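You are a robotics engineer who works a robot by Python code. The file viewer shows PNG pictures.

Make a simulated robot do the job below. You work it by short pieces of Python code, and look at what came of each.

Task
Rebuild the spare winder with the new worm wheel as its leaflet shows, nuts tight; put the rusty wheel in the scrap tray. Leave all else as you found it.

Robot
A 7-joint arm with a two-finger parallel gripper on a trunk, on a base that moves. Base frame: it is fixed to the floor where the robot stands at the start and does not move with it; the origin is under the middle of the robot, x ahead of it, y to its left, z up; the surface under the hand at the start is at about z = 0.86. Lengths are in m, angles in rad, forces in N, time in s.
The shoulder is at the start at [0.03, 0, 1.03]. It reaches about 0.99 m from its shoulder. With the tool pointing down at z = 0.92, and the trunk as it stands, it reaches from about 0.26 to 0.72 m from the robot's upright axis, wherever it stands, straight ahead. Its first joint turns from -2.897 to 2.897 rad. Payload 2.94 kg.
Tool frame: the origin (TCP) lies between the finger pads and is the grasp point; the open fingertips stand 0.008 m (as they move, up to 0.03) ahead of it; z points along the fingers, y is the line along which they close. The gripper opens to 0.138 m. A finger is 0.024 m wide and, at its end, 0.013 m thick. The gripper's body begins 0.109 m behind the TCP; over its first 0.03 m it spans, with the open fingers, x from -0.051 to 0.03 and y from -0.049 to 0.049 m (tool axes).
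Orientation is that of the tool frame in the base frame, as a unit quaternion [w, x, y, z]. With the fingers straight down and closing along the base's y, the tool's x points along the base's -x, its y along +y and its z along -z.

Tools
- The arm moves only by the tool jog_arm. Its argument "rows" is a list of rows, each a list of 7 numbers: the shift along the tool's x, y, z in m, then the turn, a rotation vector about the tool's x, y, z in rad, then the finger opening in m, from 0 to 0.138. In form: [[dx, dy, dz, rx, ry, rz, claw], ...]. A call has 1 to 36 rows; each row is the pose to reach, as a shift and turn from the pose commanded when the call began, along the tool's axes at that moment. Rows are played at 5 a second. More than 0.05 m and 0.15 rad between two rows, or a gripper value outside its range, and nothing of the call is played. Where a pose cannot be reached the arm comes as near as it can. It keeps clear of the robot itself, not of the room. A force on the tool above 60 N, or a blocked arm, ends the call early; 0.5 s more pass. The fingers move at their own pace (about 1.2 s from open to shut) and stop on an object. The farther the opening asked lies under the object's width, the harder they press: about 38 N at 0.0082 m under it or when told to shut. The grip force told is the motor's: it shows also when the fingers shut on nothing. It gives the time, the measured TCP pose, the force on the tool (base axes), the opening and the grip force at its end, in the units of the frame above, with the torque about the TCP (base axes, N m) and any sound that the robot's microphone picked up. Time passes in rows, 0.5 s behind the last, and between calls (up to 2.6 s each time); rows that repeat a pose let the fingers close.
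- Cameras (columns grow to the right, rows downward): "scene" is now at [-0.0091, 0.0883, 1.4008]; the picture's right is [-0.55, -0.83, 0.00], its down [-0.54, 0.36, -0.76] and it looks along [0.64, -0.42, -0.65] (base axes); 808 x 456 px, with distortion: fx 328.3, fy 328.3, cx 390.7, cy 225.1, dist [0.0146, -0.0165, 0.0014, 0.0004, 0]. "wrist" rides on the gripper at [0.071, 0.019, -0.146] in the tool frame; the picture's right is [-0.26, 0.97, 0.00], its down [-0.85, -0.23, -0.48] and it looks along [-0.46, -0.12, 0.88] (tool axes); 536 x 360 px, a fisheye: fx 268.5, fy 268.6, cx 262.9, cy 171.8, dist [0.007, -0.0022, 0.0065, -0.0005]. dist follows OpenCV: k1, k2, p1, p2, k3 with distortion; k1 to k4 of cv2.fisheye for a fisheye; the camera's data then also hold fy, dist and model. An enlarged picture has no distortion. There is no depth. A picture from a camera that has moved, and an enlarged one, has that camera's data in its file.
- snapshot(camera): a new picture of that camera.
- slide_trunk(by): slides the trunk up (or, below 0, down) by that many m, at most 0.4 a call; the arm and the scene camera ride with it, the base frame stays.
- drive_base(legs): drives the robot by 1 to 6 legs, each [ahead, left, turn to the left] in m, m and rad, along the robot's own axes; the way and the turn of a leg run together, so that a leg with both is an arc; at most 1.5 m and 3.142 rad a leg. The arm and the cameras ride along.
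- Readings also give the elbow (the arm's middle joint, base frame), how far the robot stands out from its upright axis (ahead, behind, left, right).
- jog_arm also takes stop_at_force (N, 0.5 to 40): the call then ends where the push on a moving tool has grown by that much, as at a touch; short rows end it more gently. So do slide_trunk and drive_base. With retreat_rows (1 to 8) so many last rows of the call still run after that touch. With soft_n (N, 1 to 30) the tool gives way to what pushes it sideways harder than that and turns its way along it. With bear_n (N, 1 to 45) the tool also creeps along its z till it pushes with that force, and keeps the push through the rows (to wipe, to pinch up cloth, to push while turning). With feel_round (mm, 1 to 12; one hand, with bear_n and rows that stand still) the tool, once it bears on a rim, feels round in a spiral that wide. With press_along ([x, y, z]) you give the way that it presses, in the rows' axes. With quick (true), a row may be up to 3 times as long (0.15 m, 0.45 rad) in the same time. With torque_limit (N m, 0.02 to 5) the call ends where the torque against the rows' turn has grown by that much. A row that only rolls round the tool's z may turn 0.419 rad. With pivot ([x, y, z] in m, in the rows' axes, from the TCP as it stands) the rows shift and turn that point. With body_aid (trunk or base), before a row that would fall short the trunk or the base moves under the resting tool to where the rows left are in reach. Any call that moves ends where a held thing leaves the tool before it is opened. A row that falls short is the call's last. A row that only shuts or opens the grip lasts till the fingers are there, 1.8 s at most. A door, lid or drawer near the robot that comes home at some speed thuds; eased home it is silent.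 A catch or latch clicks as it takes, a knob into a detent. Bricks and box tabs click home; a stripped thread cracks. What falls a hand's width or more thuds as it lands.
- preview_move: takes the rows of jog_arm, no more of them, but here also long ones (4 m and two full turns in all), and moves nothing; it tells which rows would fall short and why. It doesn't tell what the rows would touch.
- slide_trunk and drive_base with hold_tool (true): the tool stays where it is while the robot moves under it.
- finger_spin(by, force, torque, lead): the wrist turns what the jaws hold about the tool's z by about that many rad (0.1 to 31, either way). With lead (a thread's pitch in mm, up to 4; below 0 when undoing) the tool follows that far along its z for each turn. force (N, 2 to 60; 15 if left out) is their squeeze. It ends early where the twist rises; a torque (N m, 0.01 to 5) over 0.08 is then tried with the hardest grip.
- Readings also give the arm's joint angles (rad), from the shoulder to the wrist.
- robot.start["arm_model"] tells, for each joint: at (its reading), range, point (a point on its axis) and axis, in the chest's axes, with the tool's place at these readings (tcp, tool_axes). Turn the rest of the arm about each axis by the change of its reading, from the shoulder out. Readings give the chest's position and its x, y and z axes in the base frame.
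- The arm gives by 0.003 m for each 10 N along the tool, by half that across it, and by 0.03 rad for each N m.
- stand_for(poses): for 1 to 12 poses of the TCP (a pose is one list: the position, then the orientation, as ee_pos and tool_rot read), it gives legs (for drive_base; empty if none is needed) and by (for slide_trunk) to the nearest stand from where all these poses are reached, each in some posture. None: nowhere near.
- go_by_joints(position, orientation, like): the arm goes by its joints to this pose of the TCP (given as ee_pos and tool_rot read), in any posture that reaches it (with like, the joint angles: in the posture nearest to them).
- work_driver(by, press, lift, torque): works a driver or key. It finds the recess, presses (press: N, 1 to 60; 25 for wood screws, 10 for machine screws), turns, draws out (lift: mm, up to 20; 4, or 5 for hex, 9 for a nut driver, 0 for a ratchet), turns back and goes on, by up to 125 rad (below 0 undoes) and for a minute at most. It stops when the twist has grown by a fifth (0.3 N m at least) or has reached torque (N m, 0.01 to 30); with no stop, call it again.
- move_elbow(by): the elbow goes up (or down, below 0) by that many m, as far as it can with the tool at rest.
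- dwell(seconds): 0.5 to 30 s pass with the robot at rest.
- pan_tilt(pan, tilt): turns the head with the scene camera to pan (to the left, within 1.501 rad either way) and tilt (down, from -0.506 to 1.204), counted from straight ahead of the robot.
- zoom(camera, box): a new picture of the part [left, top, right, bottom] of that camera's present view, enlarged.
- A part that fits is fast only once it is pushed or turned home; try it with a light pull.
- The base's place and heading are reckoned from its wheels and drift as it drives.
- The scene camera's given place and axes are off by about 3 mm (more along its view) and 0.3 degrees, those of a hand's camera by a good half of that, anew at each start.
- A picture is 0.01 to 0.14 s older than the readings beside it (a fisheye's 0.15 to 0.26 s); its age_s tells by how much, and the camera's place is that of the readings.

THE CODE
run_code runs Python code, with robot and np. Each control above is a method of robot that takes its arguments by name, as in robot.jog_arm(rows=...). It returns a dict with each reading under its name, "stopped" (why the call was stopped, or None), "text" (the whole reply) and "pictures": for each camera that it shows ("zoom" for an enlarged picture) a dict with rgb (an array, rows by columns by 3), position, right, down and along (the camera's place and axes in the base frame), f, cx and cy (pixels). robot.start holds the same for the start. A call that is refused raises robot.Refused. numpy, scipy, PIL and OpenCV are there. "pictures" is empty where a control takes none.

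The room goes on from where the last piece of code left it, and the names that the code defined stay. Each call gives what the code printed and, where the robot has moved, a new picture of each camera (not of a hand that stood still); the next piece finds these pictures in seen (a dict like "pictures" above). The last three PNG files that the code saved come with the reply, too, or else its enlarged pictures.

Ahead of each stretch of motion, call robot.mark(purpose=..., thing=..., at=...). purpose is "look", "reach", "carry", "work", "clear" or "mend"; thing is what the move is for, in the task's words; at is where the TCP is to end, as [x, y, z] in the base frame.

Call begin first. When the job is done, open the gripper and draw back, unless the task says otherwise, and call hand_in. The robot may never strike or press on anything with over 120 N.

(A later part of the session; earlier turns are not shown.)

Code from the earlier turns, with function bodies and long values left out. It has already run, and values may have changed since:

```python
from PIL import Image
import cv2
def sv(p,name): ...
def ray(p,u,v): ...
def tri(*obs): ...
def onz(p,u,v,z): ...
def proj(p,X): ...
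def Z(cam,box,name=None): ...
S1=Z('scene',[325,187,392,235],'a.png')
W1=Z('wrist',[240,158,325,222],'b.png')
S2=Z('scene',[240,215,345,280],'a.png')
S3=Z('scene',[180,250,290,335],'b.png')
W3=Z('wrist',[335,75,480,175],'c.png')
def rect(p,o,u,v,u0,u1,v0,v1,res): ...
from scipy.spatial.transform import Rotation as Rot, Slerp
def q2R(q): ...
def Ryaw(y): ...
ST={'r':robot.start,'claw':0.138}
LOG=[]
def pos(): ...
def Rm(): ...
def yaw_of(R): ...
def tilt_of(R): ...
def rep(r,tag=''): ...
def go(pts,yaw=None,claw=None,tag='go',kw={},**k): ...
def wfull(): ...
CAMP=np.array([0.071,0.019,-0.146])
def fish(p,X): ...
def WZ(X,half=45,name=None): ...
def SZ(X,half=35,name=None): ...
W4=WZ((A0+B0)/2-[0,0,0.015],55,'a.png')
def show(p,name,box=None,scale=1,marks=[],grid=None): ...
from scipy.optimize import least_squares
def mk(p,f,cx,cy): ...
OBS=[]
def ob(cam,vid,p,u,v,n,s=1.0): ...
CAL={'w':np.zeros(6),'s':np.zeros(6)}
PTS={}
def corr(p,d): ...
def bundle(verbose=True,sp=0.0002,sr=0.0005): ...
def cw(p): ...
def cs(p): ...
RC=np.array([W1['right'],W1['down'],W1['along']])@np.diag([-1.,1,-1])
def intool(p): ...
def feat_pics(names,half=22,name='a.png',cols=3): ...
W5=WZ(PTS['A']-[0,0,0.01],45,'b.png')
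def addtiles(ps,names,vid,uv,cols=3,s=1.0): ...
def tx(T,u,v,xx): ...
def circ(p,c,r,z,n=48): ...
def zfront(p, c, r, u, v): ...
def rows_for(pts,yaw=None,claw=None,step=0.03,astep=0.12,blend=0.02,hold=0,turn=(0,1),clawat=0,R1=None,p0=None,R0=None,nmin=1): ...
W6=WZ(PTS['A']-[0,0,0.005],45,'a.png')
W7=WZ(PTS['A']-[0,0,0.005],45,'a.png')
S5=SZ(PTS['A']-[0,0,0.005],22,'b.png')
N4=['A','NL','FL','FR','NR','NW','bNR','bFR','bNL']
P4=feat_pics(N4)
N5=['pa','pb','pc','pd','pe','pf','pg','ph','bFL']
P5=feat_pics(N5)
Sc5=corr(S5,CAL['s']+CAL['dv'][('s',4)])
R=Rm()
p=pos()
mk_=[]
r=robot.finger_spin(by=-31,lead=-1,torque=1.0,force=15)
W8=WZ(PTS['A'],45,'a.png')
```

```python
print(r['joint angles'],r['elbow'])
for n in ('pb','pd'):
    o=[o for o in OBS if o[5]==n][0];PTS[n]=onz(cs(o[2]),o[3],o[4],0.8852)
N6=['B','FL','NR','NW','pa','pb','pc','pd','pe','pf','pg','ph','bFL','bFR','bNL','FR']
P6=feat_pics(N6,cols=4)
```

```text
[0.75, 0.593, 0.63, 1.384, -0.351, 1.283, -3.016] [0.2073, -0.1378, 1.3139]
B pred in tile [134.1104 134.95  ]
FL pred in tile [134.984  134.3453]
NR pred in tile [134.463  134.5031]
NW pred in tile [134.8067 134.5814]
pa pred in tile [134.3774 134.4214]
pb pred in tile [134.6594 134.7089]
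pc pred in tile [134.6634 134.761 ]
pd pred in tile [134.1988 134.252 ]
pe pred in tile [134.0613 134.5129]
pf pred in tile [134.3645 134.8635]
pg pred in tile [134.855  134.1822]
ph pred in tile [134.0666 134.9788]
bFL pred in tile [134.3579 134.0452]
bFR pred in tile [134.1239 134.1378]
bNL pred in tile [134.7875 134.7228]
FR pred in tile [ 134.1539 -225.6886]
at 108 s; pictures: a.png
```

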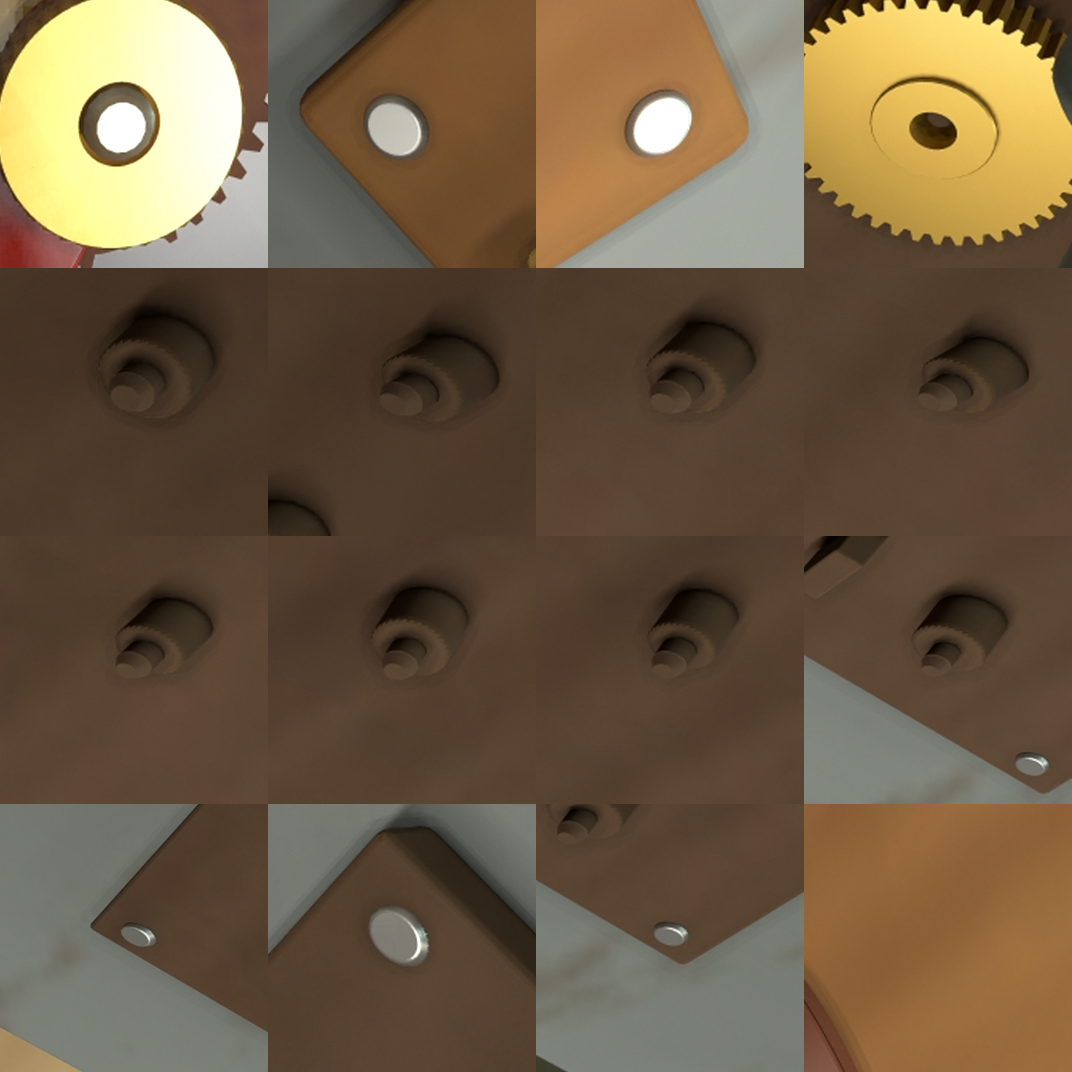

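```python
addtiles(P6,N6,5,[(121,128),(394,129),(661,124),(933,131),(125,397),(394,403),(664,401),(932,399),(129,667),(397,669),(664,666),(932,666),(136,936),(395,937),(669,936),None],cols=4,s=1.3)
VS={('w',5):(0.001,0.002),('w',1):(0.0005,0.001)}
def bundle(verbose=True,sp=0.0002,sr=0.0005):
    names=sorted({o[5] for o in OBS}); vids=sorted({(o[0],o[1]) for o in OBS},key=str)
    x0=[CAL['w'],CAL['s'],np.zeros(6*len(vids))]
    for n in names:
        if n in PTS: x0.append(PTS[n])
        else: x0.append(onz(*[(o[2],o[3],o[4]) for o in OBS if o[5]==n][0],0.89))
    x0=np.concatenate(x0);nv=len(vids)
    sig=np.array([[VS.get(v,(sp,sr))[0]]*3+[VS.get(v,(sp,sr))[1]]*3 for v in vids])
    Rs=[];
    for o in OBS:
        p=o[2];R=np.array([p['right'],p['down'],p['along']]).T;U,_,Vt=np.linalg.svd(R);Rs.append(U@Vt)
    Rs=np.array(Rs);Ps=np.array([o[2]['position'] for o in OBS]);K=np.array([[o[2]['f'],o[2]['cx'],o[2]['cy'],o[3],o[4],o[6]] for o in OBS])
    vi=np.array([vids.index((o[0],o[1])) for o in OBS]);ni=np.array([names.index(o[5]) for o in OBS]);isw=np.array([o[0]=='w' for o in OBS])
    def res(x):
        out=[x[0:3]/0.0015,x[3:6]/0.002,x[6:9]/0.003,x[9:12]/0.004]
        dv=x[12:12+6*nv].reshape(-1,6);out.append((dv/sig).ravel())
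        X=x[12+6*nv:].reshape(-1,3);out.append((X[:,2]-0.89)/0.1)
        d=np.where(isw[:,None],x[0:6],x[6:12])+dv[vi]
        c=np.einsum('nji,nj->ni',Rs,X[ni]-Ps)-d[:,:3]
        c=Rot.from_rotvec(d[:,3:]).inv().apply(c)
        out.append(((K[:,0:1]*c[:,:2]/c[:,2:3]+K[:,1:3]-K[:,3:5])/K[:,5:6]).ravel())
        return np.concatenate(out)
    s=least_squares(res,x0,x_scale=0.001);x=s.x
    C=np.linalg.inv(s.jac.T@s.jac);sd=np.sqrt(np.diag(C))
    CAL['w']=x[:6];CAL['s']=x[6:12];CAL['dv']={v:x[12+6*i:18+6*i] for i,v in enumerate(vids)}
    for i,n in enumerate(names): PTS[n]=x[12+6*nv+3*i:15+6*nv+3*i]
    print('cost',2*s.cost,'n',len(OBS));print('w',x[:6]*1000,sd[:6]*1000);print('s',x[6:12]*1000)
    if verbose:
        for i,n in enumerate(names): print(n,PTS[n],sd[12+6*nv+3*i:15+6*nv+3*i]*1000)
        for v in vids: print(v,CAL['dv'][v]*1000)
    rr=res(x)[-2*len(OBS):].reshape(-1,2)
    for o,e in zip(OBS,rr):
        if np.abs(e).max()>2: print('big',o[0],o[1],o[5],e)
bundle()
ST['claw']=0.0
p=pos();NUT1=np.array([0.642,-0.026])
tgt=[NUT1[0],NUT1[1],0.910]
rows,_=rows_for([p+[0,0,0.035],[NUT1[0],NUT1[1],0.985],tgt],yaw=2.19,turn=(0.15,0.85))
print(len(rows),robot.preview_move(rows=rows)['text'])
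```

```text
cost 69.6856300552512 n 80
w [-2.481   1.6314  1.5274 -0.8905 -0.7196 -0.3643] [0.203  0.7127 1.2137 0.7848 0.8083 1.3827]
s [ 2.9881 -3.8522  0.4112 -0.1952  4.3116 -0.6273]
A [ 0.5456 -0.1844  0.9444] [0.1342 0.1324 1.4827]
B [ 0.5732 -0.2228  0.9445] [0.2077 0.2018 1.5036]
FL [ 0.6111 -0.1237  0.8888] [0.2584 0.2405 1.5579]
FR [ 0.6346 -0.2835  0.8881] [0.3466 0.3619 1.5807]
NL [ 0.5009 -0.1397  0.8886] [0.1806 0.1878 1.5413]
NR [ 0.524  -0.2994  0.8884] [0.2433 0.3567 1.6131]
NW [ 0.4984 -0.0456  0.8891] [0.2815 0.3717 1.5382]
bFL [0.628  0.2109 0.8737] [0.763  0.9796 1.6697]
bFR [ 0.6669 -0.0575  0.8741] [0.4383 0.415  1.6048]
bNL [0.4289 0.1823 0.8735] [0.634  0.9288 1.6019]
bNR [ 0.4679 -0.0864  0.8739] [0.2679 0.301  1.5526]
pa [ 0.5671 -0.0353  0.8855] [0.3028 0.4522 1.6117]
pb [0.6217 0.0392 0.8855] [0.4736 0.7418 1.6433]
pc [0.5573 0.0337 0.8851] [0.403  0.5938 1.5806]
pd [0.615  0.0861 0.885 ] [0.5385 0.9224 1.6685]
pe [0.5479 0.098  0.8847] [0.4961 0.7624 1.5964]
pf [0.4881 0.0235 0.8851] [0.3974 0.5976 1.575 ]
pg [0.4789 0.088  0.8847] [0.4916 0.7211 1.5789]
ph [0.469  0.1565 0.8849] [0.5942 0.8496 1.5897]
('s', 0) [-0.006  -0.0295  0.0053  0.0653 -0.0253  0.0267]
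('s', 4) [ 0.0192  0.0124 -0.0034 -0.0683  0.0927 -0.0365]
('w', 0) [ 0.0336  0.0306 -0.0419 -0.0182  0.1518 -0.0927]
('w', 1) [ 0.3507  0.161   0.5778  0.502  -0.3051 -0.4697]
('w', 2) [-0.1992  0.1152 -0.3849 -0.122  -0.0824  0.3754]
('w', 3) [ 0.0685  0.0678  0.0056 -0.075   0.0751  0.008 ]
('w', 4) [-0.0491 -0.2248  0.3465  0.0635 -0.0706 -0.1918]
('w', 5) [ 1.1513  0.361   0.236  -0.4723 -0.682  -0.0692]
big w 0 pa [2.8981 1.1333]
13 every row is in reach
at 108 s; pictures: scene, wrist
```

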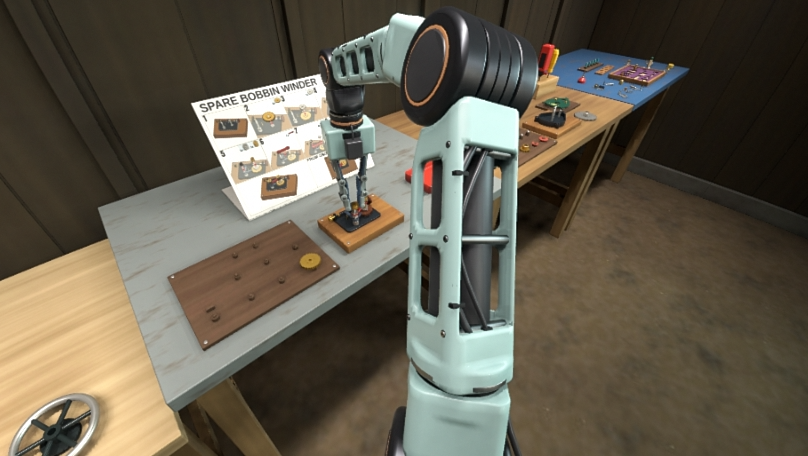

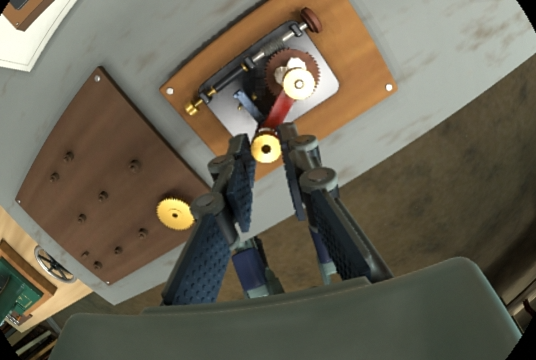

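```python
p=pos();NUT1=np.array([0.644,-0.022])
tgt=[NUT1[0],NUT1[1],0.908]
robot.mark(purpose='carry',thing='nut from the lever stud',at=[NUT1[0],NUT1[1],0.902])
r=go([p+[0,0,0.035],[NUT1[0],NUT1[1],0.985],tgt],yaw=2.9,turn=(0.15,0.85),hold=1)
W9=WZ(pos()+[0,0,-0.025],45,'a.png')
S7=SZ(pos()+[0,0,-0.025],22,'b.png')
```

```text
go t 110.9 p [ 0.644  -0.0216  0.9068] yaw 2.9011 tilt [ 0.002  -0.0002] F [0.5, 0.4, -0.5] T [0.04, 0.01, -0.02] op 0.0203 ff 37.7 stop: None
at 111 s; pictures: scene, wrist, a.png, b.png
```

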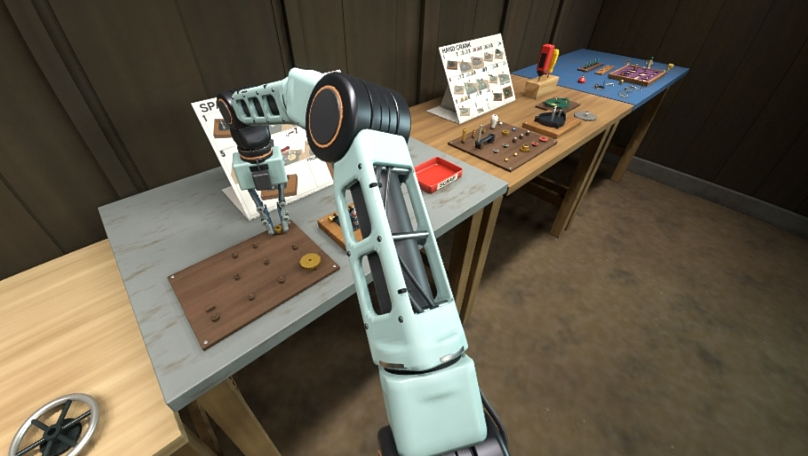

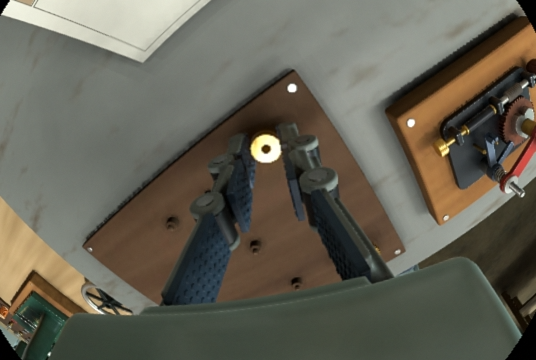

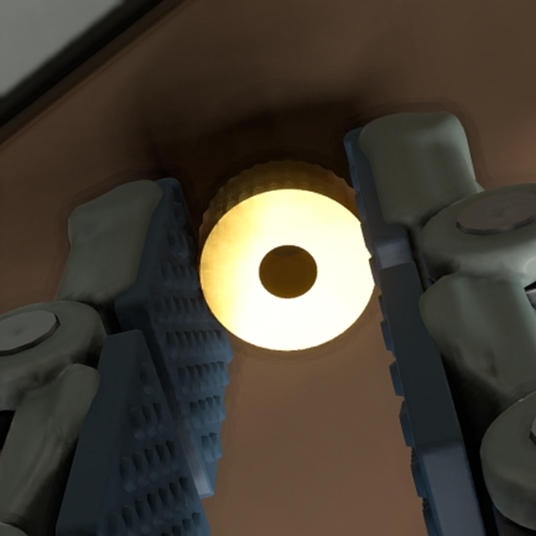

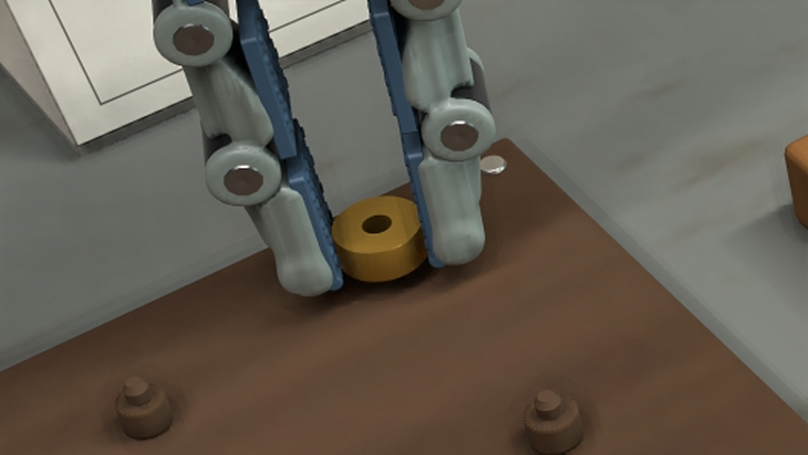

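```python
def down(dz,f=3,step=0.001,dxy=(0,0),tag='down',**kw):
    R0=Rm();n=int(np.ceil(dz/step));rows=[]
    for k in range(1,n+1):
        w=min(1,k/2)
        rows.append([float(x) for x in R0.T@np.array([dxy[0]*w,dxy[1]*w,-dz*k/n])]+[0,0,0,ST['claw']])
    r=robot.jog_arm(rows=rows,stop_at_force=f,**kw);return rep(r,tag)
r=down(0.009,f=3)
print(r['text'])
S7=SZ(pos()+[0,0,-0.025],22,'b.png')
```

```text
down t 112.7 p [ 0.6452 -0.0227  0.903 ] yaw 2.9011 tilt [ 0.002  -0.0002] F [0.1, 0.1, -0.2] T [-0.01, 0.03, 0.02] op 0.0203 ff 37.8 stop: stopped in row 6: the force on the tool changed by as much as was asked; the commanded pose now lies on the row's line, as far along as the tool got
time_s: 112.7
ee_pos: [0.6452, -0.0227, 0.903]
tool_rot: [0.0, 0.993, -0.12, 0.001]
force: [0.1, 0.1, -0.2]
ft_torque: [-0.01, 0.03, 0.02]
opening: 0.0203
finger_force: 37.8
joint angles: [0.347, 0.836, 0.586, 1.162, -0.445, 1.264, -2.686]
elbow: [0.3028, -0.081, 1.2493]
joints allow a turn about the tool's z of: [6.283, -0.349]
trunk travel left (down, up): [-0.251, 0.202]
robot x, y, heading: [-0.0006, 0.001, -0.007]
stands out: [0.734, 0.283, 0.283, 0.283]
chest position: [-0.0003, -0.0006, 1.0313]
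chest axes: [[1.0, 0.0, 0.0], [0.0, 1.0, 0.0], [0.0, 0.0, 1.0]]
head pan, tilt: [-0.583, 0.702]
stopped in row 6: the force on the tool changed by as much as was asked; the commanded pose now lies on the row's line, as far along as the tool got
at 113 s; pictures: scene, wrist, b.png
```

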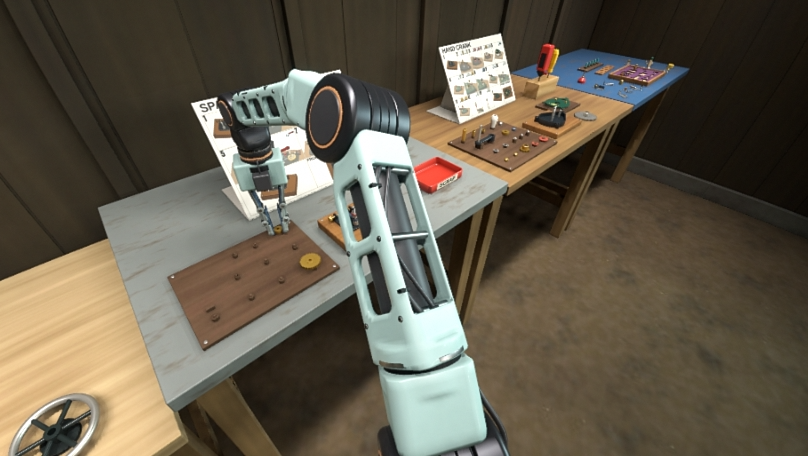

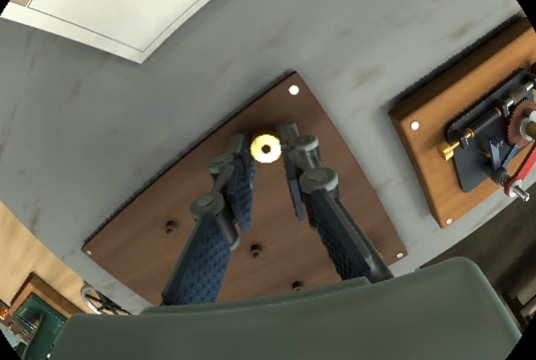

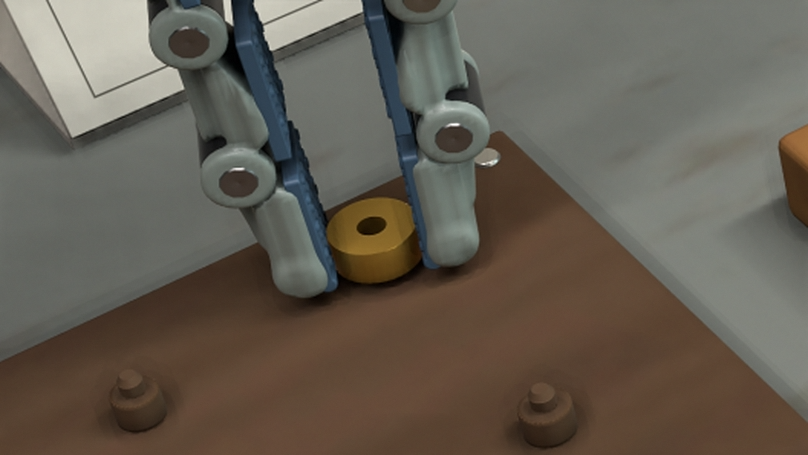

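```python
for t,l in LOG: print(t,l['ee_pos'],l['chest position'],l['robot x, y, heading'],l['chest axes'][0])
print(S7['position'],S5['position'],S1['position'])
N7=['bFR','FL','NL','A','pb','pc']
P7=feat_pics(N7)
print(P7[0]['position'],pos()+Rm()@CAMP, W9['position'],W9['ee']+W9['R']@CAMP)
```

```text
go [0.5488, -0.1798, 1.0047] [-0.0007, 0.0012, 1.0304] [-0.0006, 0.001, -0.007] [1.0, 0.0, 0.0002]
go [0.5457, -0.1836, 0.9678] [-0.0005, 0.0012, 1.0309] [-0.0006, 0.001, -0.007] [1.0, 0.0, 0.0]
go [0.5447, -0.1843, 0.9606] [-0.0005, 0.0011, 1.0309] [-0.0006, 0.001, -0.007] [1.0, 0.0, 0.0]
spin [0.5465, -0.1843, 0.9628] [-0.0005, 0.0012, 1.0309] [-0.0006, 0.001, -0.007] [1.0, 0.0, 0.0]
spin [0.5471, -0.184, 0.9716] [-0.0003, -0.0006, 1.0313] [-0.0006, 0.001, -0.007] [1.0, 0.0, 0.0]
go [0.644, -0.0216, 0.9068] [-0.0003, -0.0006, 1.0313] [-0.0006, 0.001, -0.007] [1.0, 0.0, 0.0]
down [0.6452, -0.0227, 0.903] [-0.0003, -0.0006, 1.0313] [-0.0006, 0.001, -0.007] [1.0, 0.0, 0.0]
[-0.0091  0.0883  1.4019] [-0.0091  0.0883  1.4014] [-0.0091  0.0883  1.4008]
bFR pred in tile [134.8548 134.1879]
FL pred in tile [134.886  134.5043]
NL pred in tile [134.8807 134.9248]
A pred in tile [147.333  134.7434]
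pb pred in tile [134.2879 134.2157]
pc pred in tile [134.9095 134.7778]
[ 0.7084 -0.0571  1.0495] [ 0.7093 -0.058   1.0491] [ 0.7087 -0.0578  1.051 ] [ 0.7081 -0.0569  1.0529]
at 113 s; pictures: a.png
```

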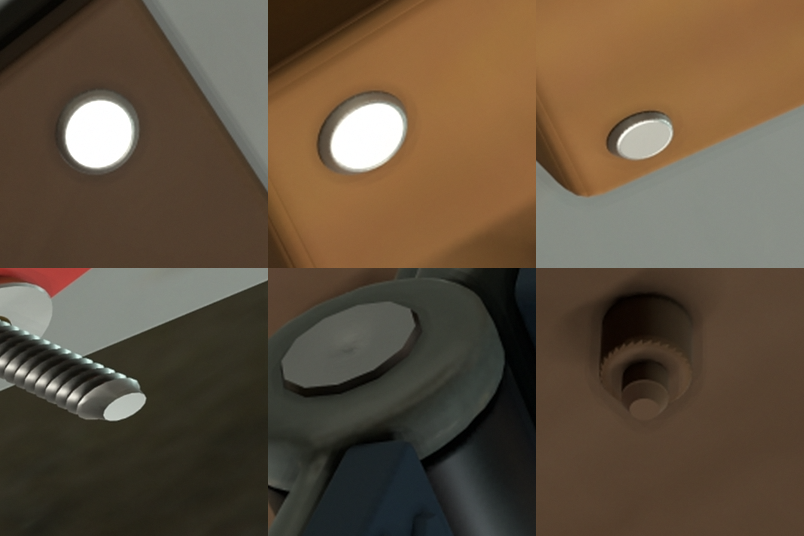

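```python
def toolpose(p):
    Rc=np.array([p['right'],p['down'],p['along']]).T
    R=Rc@RC;U,_,Vt=np.linalg.svd(R);R=U@Vt
    return np.array(p['position'])-R@CAMP,R
print(RC)
for nm,w in [('0',W1),('1',W4),('2',W5),('3',W6),('4',W7),('5',W8),('6',W9),('7',P7[0])]:
    p,R=toolpose(w);print(nm,p,'ee-cam',(w['ee']-p)*1000,'tilt cam',tilt_of(R),'tilt rd',tilt_of(w['R']),'yaw %.4f %.4f'%(yaw_of(R),yaw_of(w['R'])))
Sc7=cs(S7)
print('scene pred bFR',proj(Sc7,PTS['bFR']),'pa',proj(Sc7,PTS['pa']),'pb',proj(Sc7,PTS['pb']))
W10=WZ(pos()+[0,0,-0.025],45)
p,R=toolpose(W10)
T=intool(W9);o,d=ray(T,288,271.5);nt=o+d*(0.018-o[2])/d[2];print('nut top in tool',nt,'base',p+R@nt,'scene pred',proj(Sc7,p+R@nt),'seen (371,225.5)')
```

```text
[[-0.2619  0.9651 -0.0003]
 [-0.849  -0.2306 -0.4755]
 [-0.4589 -0.1243  0.8797]]
0 [ 0.4159 -0.1792  1.1166] ee-cam [0.7 0.1 0.5] tilt cam [-0.  0.] tilt rd [0. 0.] yaw 0.0000 -0.0000
1 [ 0.549  -0.18    1.0047] ee-cam [-0.1671  0.209  -0.0397] tilt cam [-0.0024 -0.003 ] tilt rd [-0.0045  0.    ] yaw -0.9299 -0.9309
2 [ 0.5456 -0.1849  0.9673] ee-cam [0.1345 1.3358 0.5083] tilt cam [-0.0005 -0.0035] tilt rd [-0.0009 -0.0027] yaw -2.1982 -2.1991
3 [ 0.544  -0.1865  0.9612] ee-cam [ 0.6579  2.2045 -0.6462] tilt cam [0.0045 0.0065] tilt rd [0.008  0.0063] yaw -2.1994 -2.1991
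4 [ 0.5452 -0.184   0.9632] ee-cam [ 1.3054 -0.3208 -0.3623] tilt cam [0.0035 0.0116] tilt rd [0.0023 0.0126] yaw 0.9828 0.9828
5 [ 0.5471 -0.1843  0.9704] ee-cam [0.0488 0.3345 1.2437] tilt cam [-0.0076  0.0018] tilt rd [-0.0077  0.0029] yaw 2.9159 2.9152
6 [ 0.6444 -0.0221  0.905 ] ee-cam [-0.4117  0.5074  1.7831] tilt cam [0.0006 0.0015] tilt rd [ 0.002  -0.0002] yaw 2.8993 2.9011
7 [ 0.6442 -0.0212  0.9035] ee-cam [ 1.0235 -1.4849 -0.5356] tilt cam [0.0005 0.0019] tilt rd [ 0.002  -0.0002] yaw 2.8974 2.9011
scene pred bFR [486.0379 154.7497] pa [540.3133 390.271 ] pb [128.7388 376.0934]
nut top in tool [-0.0001 -0.0006  0.018 ] base [ 0.6442 -0.0206  0.8855] scene pred [358.8957 223.8918] seen (371,225.5)
at 113 s; pictures: 175_zoom.png
```

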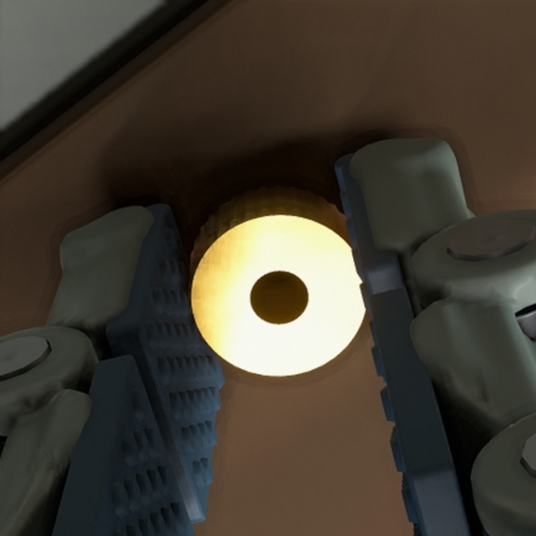

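```python
from scipy.ndimage import map_coordinates, gaussian_filter
def ring(p,c,r,n=72,ax=None):
    a=np.linspace(0,2*np.pi,n,endpoint=False)
    X=np.array(c)[None]+r*np.c_[np.cos(a),np.sin(a),0*a]-p['position']
    zz=X@p['along'];return np.c_[p['cx']+p['f']*(X@p['right'])/zz,p['cy']+p['f']*(X@p['down'])/zz]
def fitcirc(p,c,rs,search=40,mask=None):
    # p: corrected picture; c centre; rs list of (radius, dz); returns the pixel of c, score
    g=np.log(p['rgb'].astype('f4')+12)
    s=1.2
    gx=np.stack([gaussian_filter(g[...,k],s,order=(0,1)) for k in range(3)],-1)
    gy=np.stack([gaussian_filter(g[...,k],s,order=(1,0)) for k in range(3)],-1)
    E=[];N=[]
    for r,dz in rs:
        e=ring(p,np.array(c)+[0,0,dz],r);t=np.roll(e,-1,0)-np.roll(e,1,0);nn=np.c_[t[:,1],-t[:,0]];nn/=np.linalg.norm(nn,axis=1)[:,None]
        E.append(e);N.append(nn)
    E=np.vstack(E);N=np.vstack(N)
    def score(S):
        mx=(E[None,:,0]+S[:,0,None]).astype('f4');my=(E[None,:,1]+S[:,1,None]).astype('f4')
        a=cv2.remap(gx,mx,my,cv2.INTER_LINEAR);b=cv2.remap(gy,mx,my,cv2.INTER_LINEAR)
        dn=np.linalg.norm(a*N[None,:,0,None]+b*N[None,:,1,None],axis=-1);dt=np.linalg.norm(a*N[None,:,1,None]-b*N[None,:,0,None],axis=-1)
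        return np.sqrt(np.clip(dn-dt,0,0.12)).mean(1)
    gr=np.arange(-search,search+1,1.0);S=np.array(np.meshgrid(gr,gr)).reshape(2,-1).T
    sc=score(S);b=S[sc.argmax()]
    gr=np.arange(-1.5,1.51,0.15);S=b+np.array(np.meshgrid(gr,gr)).reshape(2,-1).T
    sc=score(S);b=S[sc.argmax()]
    return proj(p,c)+b,float(sc.max()),E+b
def withrgb(q,p): q=dict(q);q['rgb']=p['rgb'];return q
for i,(n,rr) in enumerate([('bFR',np.arange(0.0018,0.0032,0.0001)),('FL',np.arange(0.002,0.0036,0.0001)),('A',np.arange(0.0014,0.0022,0.0001)),('pc',np.arange(0.001,0.002,0.0001))]):
    p=cw(P7[N7.index(n)])
    print(n,[(round(r*1000,1),round(fitcirc(p,PTS[n],[(r,0)],45)[1],3)) for r in rr])
```

```text
bFR [(np.float64(1.8), 0.152), (np.float64(1.9), 0.156), (np.float64(2.0), 0.16), (np.float64(2.1), 0.163), (np.float64(2.2), 0.167), (np.float64(2.3), 0.173), (np.float64(2.4), 0.179), (np.float64(2.5), 0.186), (np.float64(2.6), 0.233), (np.float64(2.7), 0.346), (np.float64(2.8), 0.346), (np.float64(2.9), 0.346), (np.float64(3.0), 0.346), (np.float64(3.1), 0.346), (np.float64(3.2), 0.339)]
FL [(np.float64(2.0), 0.151), (np.float64(2.1), 0.156), (np.float64(2.2), 0.16), (np.float64(2.3), 0.165), (np.float64(2.4), 0.175), (np.float64(2.5), 0.186), (np.float64(2.6), 0.221), (np.float64(2.7), 0.335), (np.float64(2.8), 0.346), (np.float64(2.9), 0.346), (np.float64(3.0), 0.346), (np.float64(3.1), 0.346), (np.float64(3.2), 0.321), (np.float64(3.3), 0.31), (np.float64(3.4), 0.317), (np.float64(3.5), 0.318)]
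A [(np.float64(1.4), 0.201), (np.float64(1.5), 0.213), (np.float64(1.6), 0.246), (np.float64(1.7), 0.304), (np.float64(1.8), 0.346), (np.float64(1.9), 0.346), (np.float64(2.0), 0.346), (np.float64(2.1), 0.346), (np.float64(2.2), 0.321)]
pc [(np.float64(1.0), 0.198), (np.float64(1.1), 0.208), (np.float64(1.2), 0.231), (np.float64(1.3), 0.247), (np.float64(1.4), 0.253), (np.float64(1.5), 0.251), (np.float64(1.6), 0.256), (np.float64(1.7), 0.253), (np.float64(1.8), 0.249), (np.float64(1.9), 0.252)]
at 113 s; pictures: none, as the robot has not moved
```

```python
def fitcirc(p,c,rs,search=40,keep=None):
    g=np.log(p['rgb'].astype('f4')+12); s=1.1
    gx=np.stack([gaussian_filter(g[...,k],s,order=(0,1)) for k in range(3)],-1)
    gy=np.stack([gaussian_filter(g[...,k],s,order=(1,0)) for k in range(3)],-1)
    E=[];N=[]
    for r,dz in rs:
        e=ring(p,np.array(c)+[0,0,dz],r);t=np.roll(e,-1,0)-np.roll(e,1,0);nn=np.c_[t[:,1],-t[:,0]];nn/=np.linalg.norm(nn,axis=1)[:,None]
        E.append(e);N.append(nn)
    E=np.vstack(E);N=np.vstack(N)
    def score(S):
        mx=(E[None,:,0]+S[:,0,None]).astype('f4');my=(E[None,:,1]+S[:,1,None]).astype('f4')
        a=cv2.remap(gx,mx,my,cv2.INTER_LINEAR);b=cv2.remap(gy,mx,my,cv2.INTER_LINEAR)
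        dn=np.linalg.norm(a*N[None,:,0,None]+b*N[None,:,1,None],axis=-1);dt=np.linalg.norm(a*N[None,:,1,None]-b*N[None,:,0,None],axis=-1)
        return (np.clip(dn-dt,0,None)**0.4).mean(1)
    gr=np.arange(-search,search+1,1.0);S=np.array(np.meshgrid(gr,gr)).reshape(2,-1).T
    sc=score(S);b=S[sc.argmax()]
    gr=np.arange(-1.5,1.51,0.15);S=b+np.array(np.meshgrid(gr,gr)).reshape(2,-1).T
    sc=score(S);b=S[sc.argmax()]
    return proj(p,c)+b,float(sc.max()),E+b
for i,(n,rr) in enumerate([('bFR',np.arange(0.0025,0.0037,0.0001)),('FL',np.arange(0.0025,0.0037,0.0001)),('A',np.arange(0.0015,0.0023,0.0001)),('pc',np.arange(0.0012,0.002,0.0001))]):
    p=cw(P7[N7.index(n)])
    print(n,[(round(float(r)*1000,1),round(fitcirc(p,PTS[n],[(r,0)],45)[1],3)) for r in rr])
```

```text
bFR [(2.5, 0.321), (2.6, 0.364), (2.7, 0.49), (2.8, 0.633), (2.9, 0.667), (3.0, 0.604), (3.1, 0.54), (3.2, 0.541), (3.3, 0.517), (3.4, 0.452), (3.5, 0.428), (3.6, 0.408)]
FL [(2.5, 0.305), (2.6, 0.336), (2.7, 0.437), (2.8, 0.557), (2.9, 0.604), (3.0, 0.603), (3.1, 0.553), (3.2, 0.462), (3.3, 0.429), (3.4, 0.451), (3.5, 0.462), (3.6, 0.482)]
A [(1.5, 0.388), (1.6, 0.429), (1.7, 0.49), (1.8, 0.601), (1.9, 0.751), (2.0, 0.803), (2.1, 0.726), (2.2, 0.552)]
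pc [(1.2, 0.383), (1.3, 0.386), (1.4, 0.382), (1.5, 0.393), (1.6, 0.39), (1.7, 0.379), (1.8, 0.365), (1.9, 0.347), (2.0, 0.329)]
at 113 s; pictures: none, as the robot has not moved
```

```python
RAD={'A':0.00195,'B':0.00195}
for n in ('NL','FL','FR','NR','bFR','bNR','bFL','bNL'): RAD[n]=0.0029
for n in 'abcdefgh': RAD['p'+n]=0.0015
for n in ('bFR','FL','NL','A'):
    p=P7[N7.index(n)];m,sc,_=fitcirc(cw(p),PTS[n],[(RAD[n],0)],45);ob('w',7,p,m[0],m[1],n,1.0);print(n,m-p['off'],sc)
addtiles([None]*5+[P7[5]],N7,7,[None]*5+[(645,409)],s=1.5)
ob('s',7,S7,487,155.5,'bFR',1.5);ob('s',7,S7,541,390,'pa',1.5);ob('s',7,S7,130,376,'pb',1.5)
def rawtool(p):
    q=mk(p,p['f'],p['cx'],p['cy']);q['position']=CAMP.copy();q['right'],q['down'],q['along']=RC;return q
def tool_res(d):
    T=corr(rawtool(W9),d);o,dd=ray(T,288,271.5);y=(o+dd*(0.018-o[2])/dd[2])[1]
    T=corr(rawtool(W5),d);P=[]
    for u,v in [(113,243),(174,410),(424,161)]:
        o,dd=ray(T,u,v);P.append(o+dd*(0.0254-o[2])/dd[2])
    return np.array([y/0.00015,(P[0][1]+P[2][1])/2/0.0002,((P[0][0]+P[2][0])/2+P[1][0])/2/0.0003])
def bundle(verbose=True,sp=0.0007,sr=0.0015):
    names=sorted({o[5] for o in OBS}); vids=sorted({(o[0],o[1]) for o in OBS},key=str)
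    x0=[CAL['w'],CAL['s']]+[CAL['dv'].get(v,np.zeros(6)) for v in vids]
    for n in names:
        if n in PTS: x0.append(PTS[n])
        else: x0.append(onz(*[(o[2],o[3],o[4]) for o in OBS if o[5]==n][0],0.89))
    x0=np.concatenate(x0);nv=len(vids)
    sig=np.array([[sp]*3+[sr]*3 if v[0]=='w' else [0.0003]*3+[0.0005]*3 for v in vids])
    Rs=[]
    for o in OBS:
        p=o[2];R=np.array([p['right'],p['down'],p['along']]).T;U,_,Vt=np.linalg.svd(R);Rs.append(U@Vt)
    Rs=np.array(Rs);Ps=np.array([o[2]['position'] for o in OBS]);K=np.array([[o[2]['f'],o[2]['cx'],o[2]['cy'],o[3],o[4],o[6]] for o in OBS])
    vi=np.array([vids.index((o[0],o[1])) for o in OBS]);ni=np.array([names.index(o[5]) for o in OBS]);isw=np.array([o[0]=='w' for o in OBS])
    def res(x):
        out=[x[0:3]/0.0015,x[3:6]/0.002,x[6:9]/0.003,x[9:12]/0.004,tool_res(x[:6])]
        dv=x[12:12+6*nv].reshape(-1,6);out.append((dv/sig).ravel())
        X=x[12+6*nv:].reshape(-1,3);out.append((X[:,2]-0.89)/0.1)
        d=np.where(isw[:,None],x[0:6],x[6:12])+dv[vi]
        c=np.einsum('nji,nj->ni',Rs,X[ni]-Ps)-d[:,:3]
        c=Rot.from_rotvec(d[:,3:]).inv().apply(c)
        out.append(((K[:,0:1]*c[:,:2]/c[:,2:3]+K[:,1:3]-K[:,3:5])/K[:,5:6]).ravel())
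        return np.concatenate(out)
    s=least_squares(res,x0,x_scale=0.001);x=s.x
    C=np.linalg.inv(s.jac.T@s.jac);sd=np.sqrt(np.diag(C))
    CAL['w']=x[:6];CAL['s']=x[6:12];CAL['dv']={v:x[12+6*i:18+6*i] for i,v in enumerate(vids)}
    for i,n in enumerate(names): PTS[n]=x[12+6*nv+3*i:15+6*nv+3*i]
    print('cost',2*s.cost,'n',len(OBS));print('w',x[:6]*1000,sd[:6]*1000,tool_res(x[:6]));print('s',x[6:12]*1000)
    if verbose:
        for i,n in enumerate(names): print(n,PTS[n],sd[12+6*nv+3*i:15+6*nv+3*i]*1000)
        for v in vids: print(v,CAL['dv'][v]*1000)
    rr=res(x)[-2*len(OBS):].reshape(-1,2)
    for o,e in zip(OBS,rr):
        if np.abs(e).max()>2: print('big',o[0],o[1],o[5],e)
bundle()
```

```text
bFR [ 98.8548 134.3379] 0.6671963669454445
FL [ 98.736  137.3543] 0.6042363197897136
NL [108.7307 138.6248] 0.5262087174514724
A [124.183  138.4434] 0.7924051711115623
cost 62.84066366789814 n 88
w [-1.8259  1.877   0.7303 -0.5569 -0.7263 -0.1383] [0.2029 0.3337 0.8665 0.9081 0.9922 1.436 ] [ 0.356  -0.6557  0.4773]
s [ 2.8319 -3.6391 -2.0551  0.2734  4.0653 -0.2194]
A [ 0.5459 -0.1841  0.9448] [0.3044 0.3024 0.8724]
B [ 0.5737 -0.2226  0.9448] [0.3416 0.3491 0.8935]
FL [ 0.6118 -0.1232  0.8888] [0.358  0.3343 0.9231]
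FR [ 0.6352 -0.2834  0.8885] [0.4736 0.4948 0.9817]
NL [ 0.5012 -0.1392  0.8887] [0.3335 0.3211 0.9229]
NR [ 0.5243 -0.2994  0.8884] [0.4013 0.5    1.014 ]
NW [ 0.4987 -0.0447  0.8891] [0.3876 0.4363 0.9424]
bFL [0.6288 0.2125 0.8738] [0.7836 1.0602 1.1203]
bFR [ 0.6678 -0.0567  0.8741] [0.4644 0.4388 0.9753]
bNL [0.429  0.1841 0.8734] [0.7212 1.1142 1.124 ]
bNR [ 0.4682 -0.0856  0.8739] [0.3918 0.394  0.9585]
pa [ 0.5677 -0.0345  0.8856] [0.3894 0.4572 0.9776]
pb [0.6224 0.0402 0.8857] [0.5201 0.6339 1.0066]
pc [0.5578 0.0346 0.8855] [0.466  0.5824 0.9636]
pd [0.6158 0.0873 0.8851] [0.5784 0.9563 1.1267]
pe [0.5484 0.0993 0.8848] [0.5493 0.8214 1.0414]
pf [0.4885 0.0245 0.8851] [0.4783 0.6526 1.0114]
pg [0.4793 0.0893 0.8847] [0.5616 0.7846 1.0244]
ph [0.4693 0.158  0.885 ] [0.6581 0.9271 1.0441]
('s', 0) [ 0.0103 -0.0551  0.0053  0.0449  0.0408  0.0298]
('s', 4) [ 0.0577  0.0269 -0.0085 -0.0676  0.1257 -0.0445]
('s', 7) [-0.0397 -0.0082 -0.0174  0.027  -0.103   0.0113]
('w', 0) [-0.2414  0.26   -0.5039 -0.0806  0.1336 -0.2639]
('w', 1) [ 0.2786  0.1947  0.2873  0.7726 -0.6642 -0.3188]
('w', 2) [-1.0573 -0.2792 -0.8215 -0.1949  0.4049  1.4685]
('w', 3) [-0.5046 -0.2631 -0.0196  0.214  -0.4072 -0.0412]
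('w', 4) [-0.6222  0.005   0.6537 -1.0675 -0.511  -0.3632]
('w', 5) [ 0.0798  0.2226  0.1264 -0.2914 -1.1807 -0.1559]
('w', 7) [ 1.0371 -0.4218  0.3765  0.9269  1.2699 -0.5325]
big w 0 pa [2.9228 1.2101]
at 113 s; pictures: none, as the robot has not moved
```

```python
EST={}
def camnow():
    p=wfull();return p
def best():
    # best guess of the true tool pose from the two readings
    if EST.get('t')==ST['r']['time_s']: return EST['p'],EST['R']
    p,R=toolpose(camnow());R2=q2R(ST['r']['tool_rot'])
    R=R@Rot.from_rotvec(0.35*Rot.from_matrix(R.T@R2).as_rotvec()).as_matrix()
    p=0.5*(p+np.array(ST['r']['ee_pos']))
    EST.update(t=ST['r']['time_s'],p=p,R=R,loc=False);return p,R
def pos(): return best()[0].copy()
def Rm(): return best()[1].copy()
def campose(p,R):
    q={'position':p+R@CAMP};q['right'],q['down'],q['along']=(R@RC.T).T
    return cw(q)
def atpose(pic,p=None,R=None):
    if p is None: p,R=best()
    q=dict(pic);q.update(campose(p,R));return q
VID=[10]
def locate(names,half=22,name='loc.png',search=35,add=True,cols=4):
    EST['t']=None;p0,R0=best();obs=[];ims=[]
    for n in names:
        X=PTS[n];pic=WZ(X,half);q=atpose(pic,p0,R0)
        m0=proj(q,X)
        if not(20<m0[0]<516 and 20<m0[1]<516): print(n,'out');continue
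        m,sc,E=fitcirc(q,X,[(RAD[n],0)],search)
        ok=sc>(0.3 if n[0]=='p' else 0.42)
        im=pic['rgb'].copy()
        if n[0]=='p': im=np.clip(im.astype('f4')*2.2,0,255).astype('u1')
        for e in E[::3]: cv2.circle(im,(int(round(e[0])),int(round(e[1]))),1,(0,255,0) if ok else (255,0,0),-1)
        x0=int(np.clip(m0[0]-100,0,336));y0=int(np.clip(m0[1]-100,0,336));im=im[y0:y0+200,x0:x0+200].copy()
        cv2.putText(im,'%s %.2f'%(n,sc),(3,15),0,0.5,(0,255,255),1);ims.append(im)
        if ok: obs.append((n,pic,m))
    def pose(x): return p0+x[:3],Rot.from_rotvec(x[3:]).as_matrix()@R0
    def res(x):
        p,R=pose(x);out=[x[:3]/0.0006,x[3:]/0.0015]
        for n,pic,m in obs:
            q=atpose(pic,p,R);dist=np.linalg.norm(PTS[n]-q['position'])
            out.append((proj(q,PTS[n])-m)/(pic['f']*0.00012/dist))
        return np.concatenate(out)
    s=least_squares(res,np.zeros(6),x_scale=0.001,loss='soft_l1',f_scale=2.0)
    rr=res(s.x)[6:].reshape(-1,2)
    p,R=pose(s.x);EST.update(t=ST['r']['time_s'],p=p,R=R,loc=True)
    print('locate',p,'shift mm',s.x[:3]*1000,'tilt',tilt_of(R),'yaw %.4f'%yaw_of(R),'tip centre',p+R@[0,0,0.026],{o[0]:tuple(float(v) for v in np.round(e,1)) for o,e in zip(obs,rr)})
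    if add:
        VID[0]+=1
        for (n,pic,m),e in zip(obs,rr):
            if np.abs(e).max()<5: ob('w',VID[0],pic,m[0],m[1],n,1.0 if n[0]!='p' else 1.5)
    while len(ims)%cols: ims.append(np.zeros((200,200,3),'u1'))
    if ims and name: Image.fromarray(np.vstack([np.hstack(ims[i:i+cols]) for i in range(0,len(ims),cols)])).save(name)
    return p,R
def grip(c,tag='grip',n=1):
    r=robot.jog_arm(rows=[[0,0,0,0,0,0,c]]*n);ST['claw']=c;return rep(r,tag)
def release(c,up=0.02,tag='release',n=2):
    R0=Rm();rows=[[0,0,0,0,0,0,c]]
    for k in range(1,n+1): rows.append([float(x) for x in R0.T@np.array([0,0,up*(k/n)**1.3])]+[0,0,0,c])
    r=robot.jog_arm(rows=rows);ST['claw']=c;return rep(r,tag)
p,R=locate(['bFR','FL','NL','A'],add=False)
NUT1=dict(p=p.copy(),R=R.copy());print(NUT1)
robot.mark(purpose='clear',thing='nut from the lever stud',at=list(p+[0,0,0.025]))
release(0.034,0.025)
B=PTS['B'];tgt=[B[0],B[1],0.975]
robot.mark(purpose='reach',thing='nut on the wheel stud',at=[B[0],B[1],0.961])
p=pos()
go([[p[0],p[1],1.0],[B[0],B[1],1.0],tgt],yaw=0.6,turn=(0.05,0.9),hold=2,astep=0.14)
locate(['A','B','NL','FL','FR','NR'])
W11=WZ(PTS['B'],45,'a.png')
```

```text
locate [ 0.6439 -0.0225  0.9031] shift mm [-0.8292 -0.5004 -0.2177] tilt [0.0014 0.0012] yaw 2.8984 tip centre [ 0.6439 -0.0224  0.8771] {'bFR': (0.1, 0.2), 'FL': (0.2, -0.1), 'NL': (0.1, -0.1), 'A': (-0.1, 0.1)}
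{'p': array([ 0.6439, -0.0225,  0.9031]), 'R': array([[ 0.9706, -0.2408,  0.0014],
       [-0.2408, -0.9706,  0.0012],
       [ 0.0011, -0.0015, -1.    ]])}
release t 114.0 p [ 0.6441 -0.0225  0.9284] yaw 2.9011 tilt [ 0.002  -0.0002] F [0.6, 0.3, 0.5] T [0.01, 0.01, 0.03] op 0.0334 ff 0.1 stop: None
go t 119.7 p [ 0.5733 -0.2238  0.9757] yaw 0.6011 tilt [0.0019 0.0006] F [0.4, -0.2, 0.7] T [0.02, 0.01, -0.03] op 0.0334 ff 0.1 stop: None
locate [ 0.5729 -0.2226  0.975 ] shift mm [-0.3668  0.5039 -0.0869] tilt [0.0046 0.    ] yaw 0.6005 tip centre [ 0.5731 -0.2226  0.949 ] {'A': (0.5, -0.6), 'B': (-0.2, -1.6), 'NL': (0.2, 0.8), 'FR': (-0.3, 0.4), 'NR': (-0.1, 0.4)}
at 120 s; pictures: scene, wrist, loc.png, a.png
```

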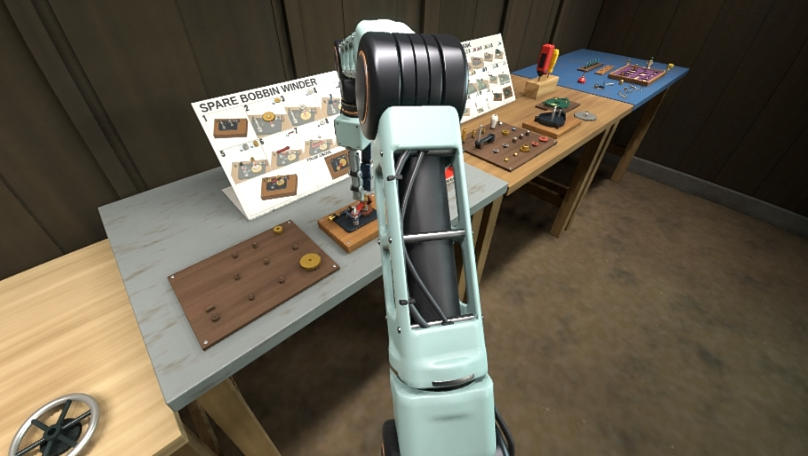

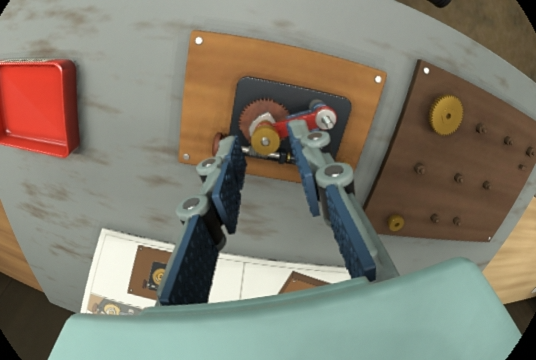

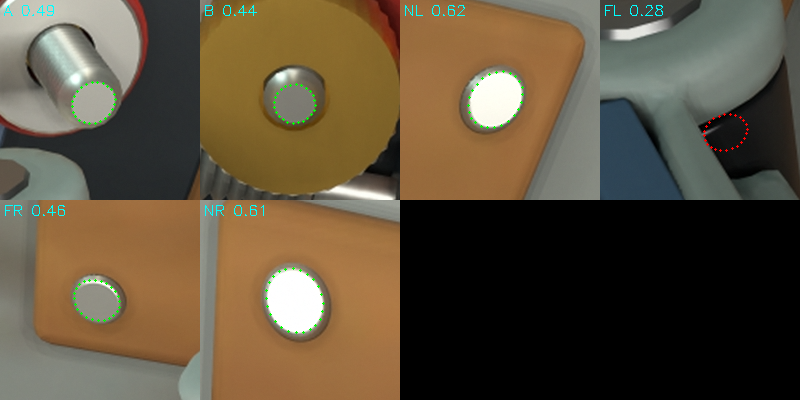

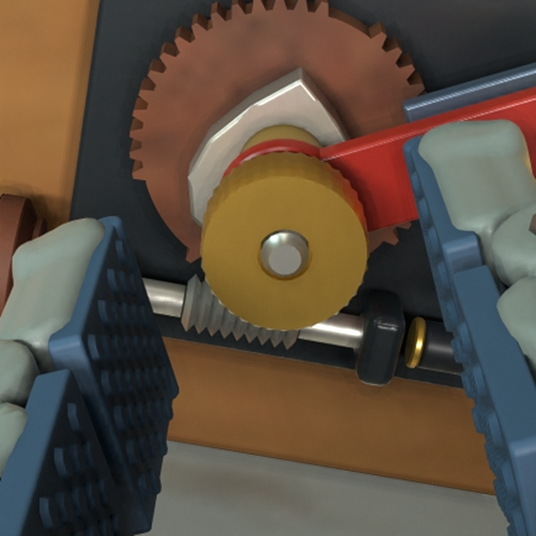

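```python
def tipgo(xy,z,zt=0.026,**k):
    # bring the point zt ahead of the TCP over xy, with the TCP at height z; no turn
    R=Rm();off=R@[0,0,zt]
    return go([[xy[0]-off[0],xy[1]-off[1],z]],**k)
robot.mark(purpose='reach',thing='nut on the wheel stud',at=[B[0],B[1],0.9612])
tipgo(PTS['B'],0.9612,nmin=3,hold=1)
locate(['A','B','NL','FR','NR'],name=None)
robot.mark(purpose='work',thing='nut on the wheel stud',at=[B[0],B[1],0.971])
r=robot.finger_spin(by=-31,lead=-1,torque=1.0,force=15); rep(r,'spin'); print(r['text'][r['text'].find('head pan'):])
W12=WZ(PTS['B'],45,'a.png')
S8=SZ(PTS['B']-[0,0,0.005],22,'b.png')
```

```text
go t 120.7 p [ 0.5756 -0.2214  0.9612] yaw 0.6011 tilt [0.0019 0.0006] F [0.1, 0.5, -0.8] T [0.01, -0.02, -0.02] op 0.0334 ff 0.1 stop: None
locate [ 0.5737 -0.2214  0.9624] shift mm [-1.4477  0.2144  0.4587] tilt [ 0.0037 -0.0002] yaw 0.6008 tip centre [ 0.5738 -0.2214  0.9364] {'A': (0.5, -0.7), 'B': (-0.3, -1.7), 'NL': (0.6, 0.5), 'FR': (-0.4, 0.5), 'NR': (-0.3, 0.7)}
spin t 188.6 p [ 0.5737 -0.2221  0.9646] yaw 2.5303 tilt [0.0049 0.0089] F [0.2, -0.5, -0.1] T [-0.02, 0.02, 0.0] op 0.0317 ff 0.0 stop: None
head pan, tilt: [-0.583, 0.702]
fingers rolled: -17.628
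strokes: 7
at 189 s; pictures: scene, wrist, a.png, b.png
```

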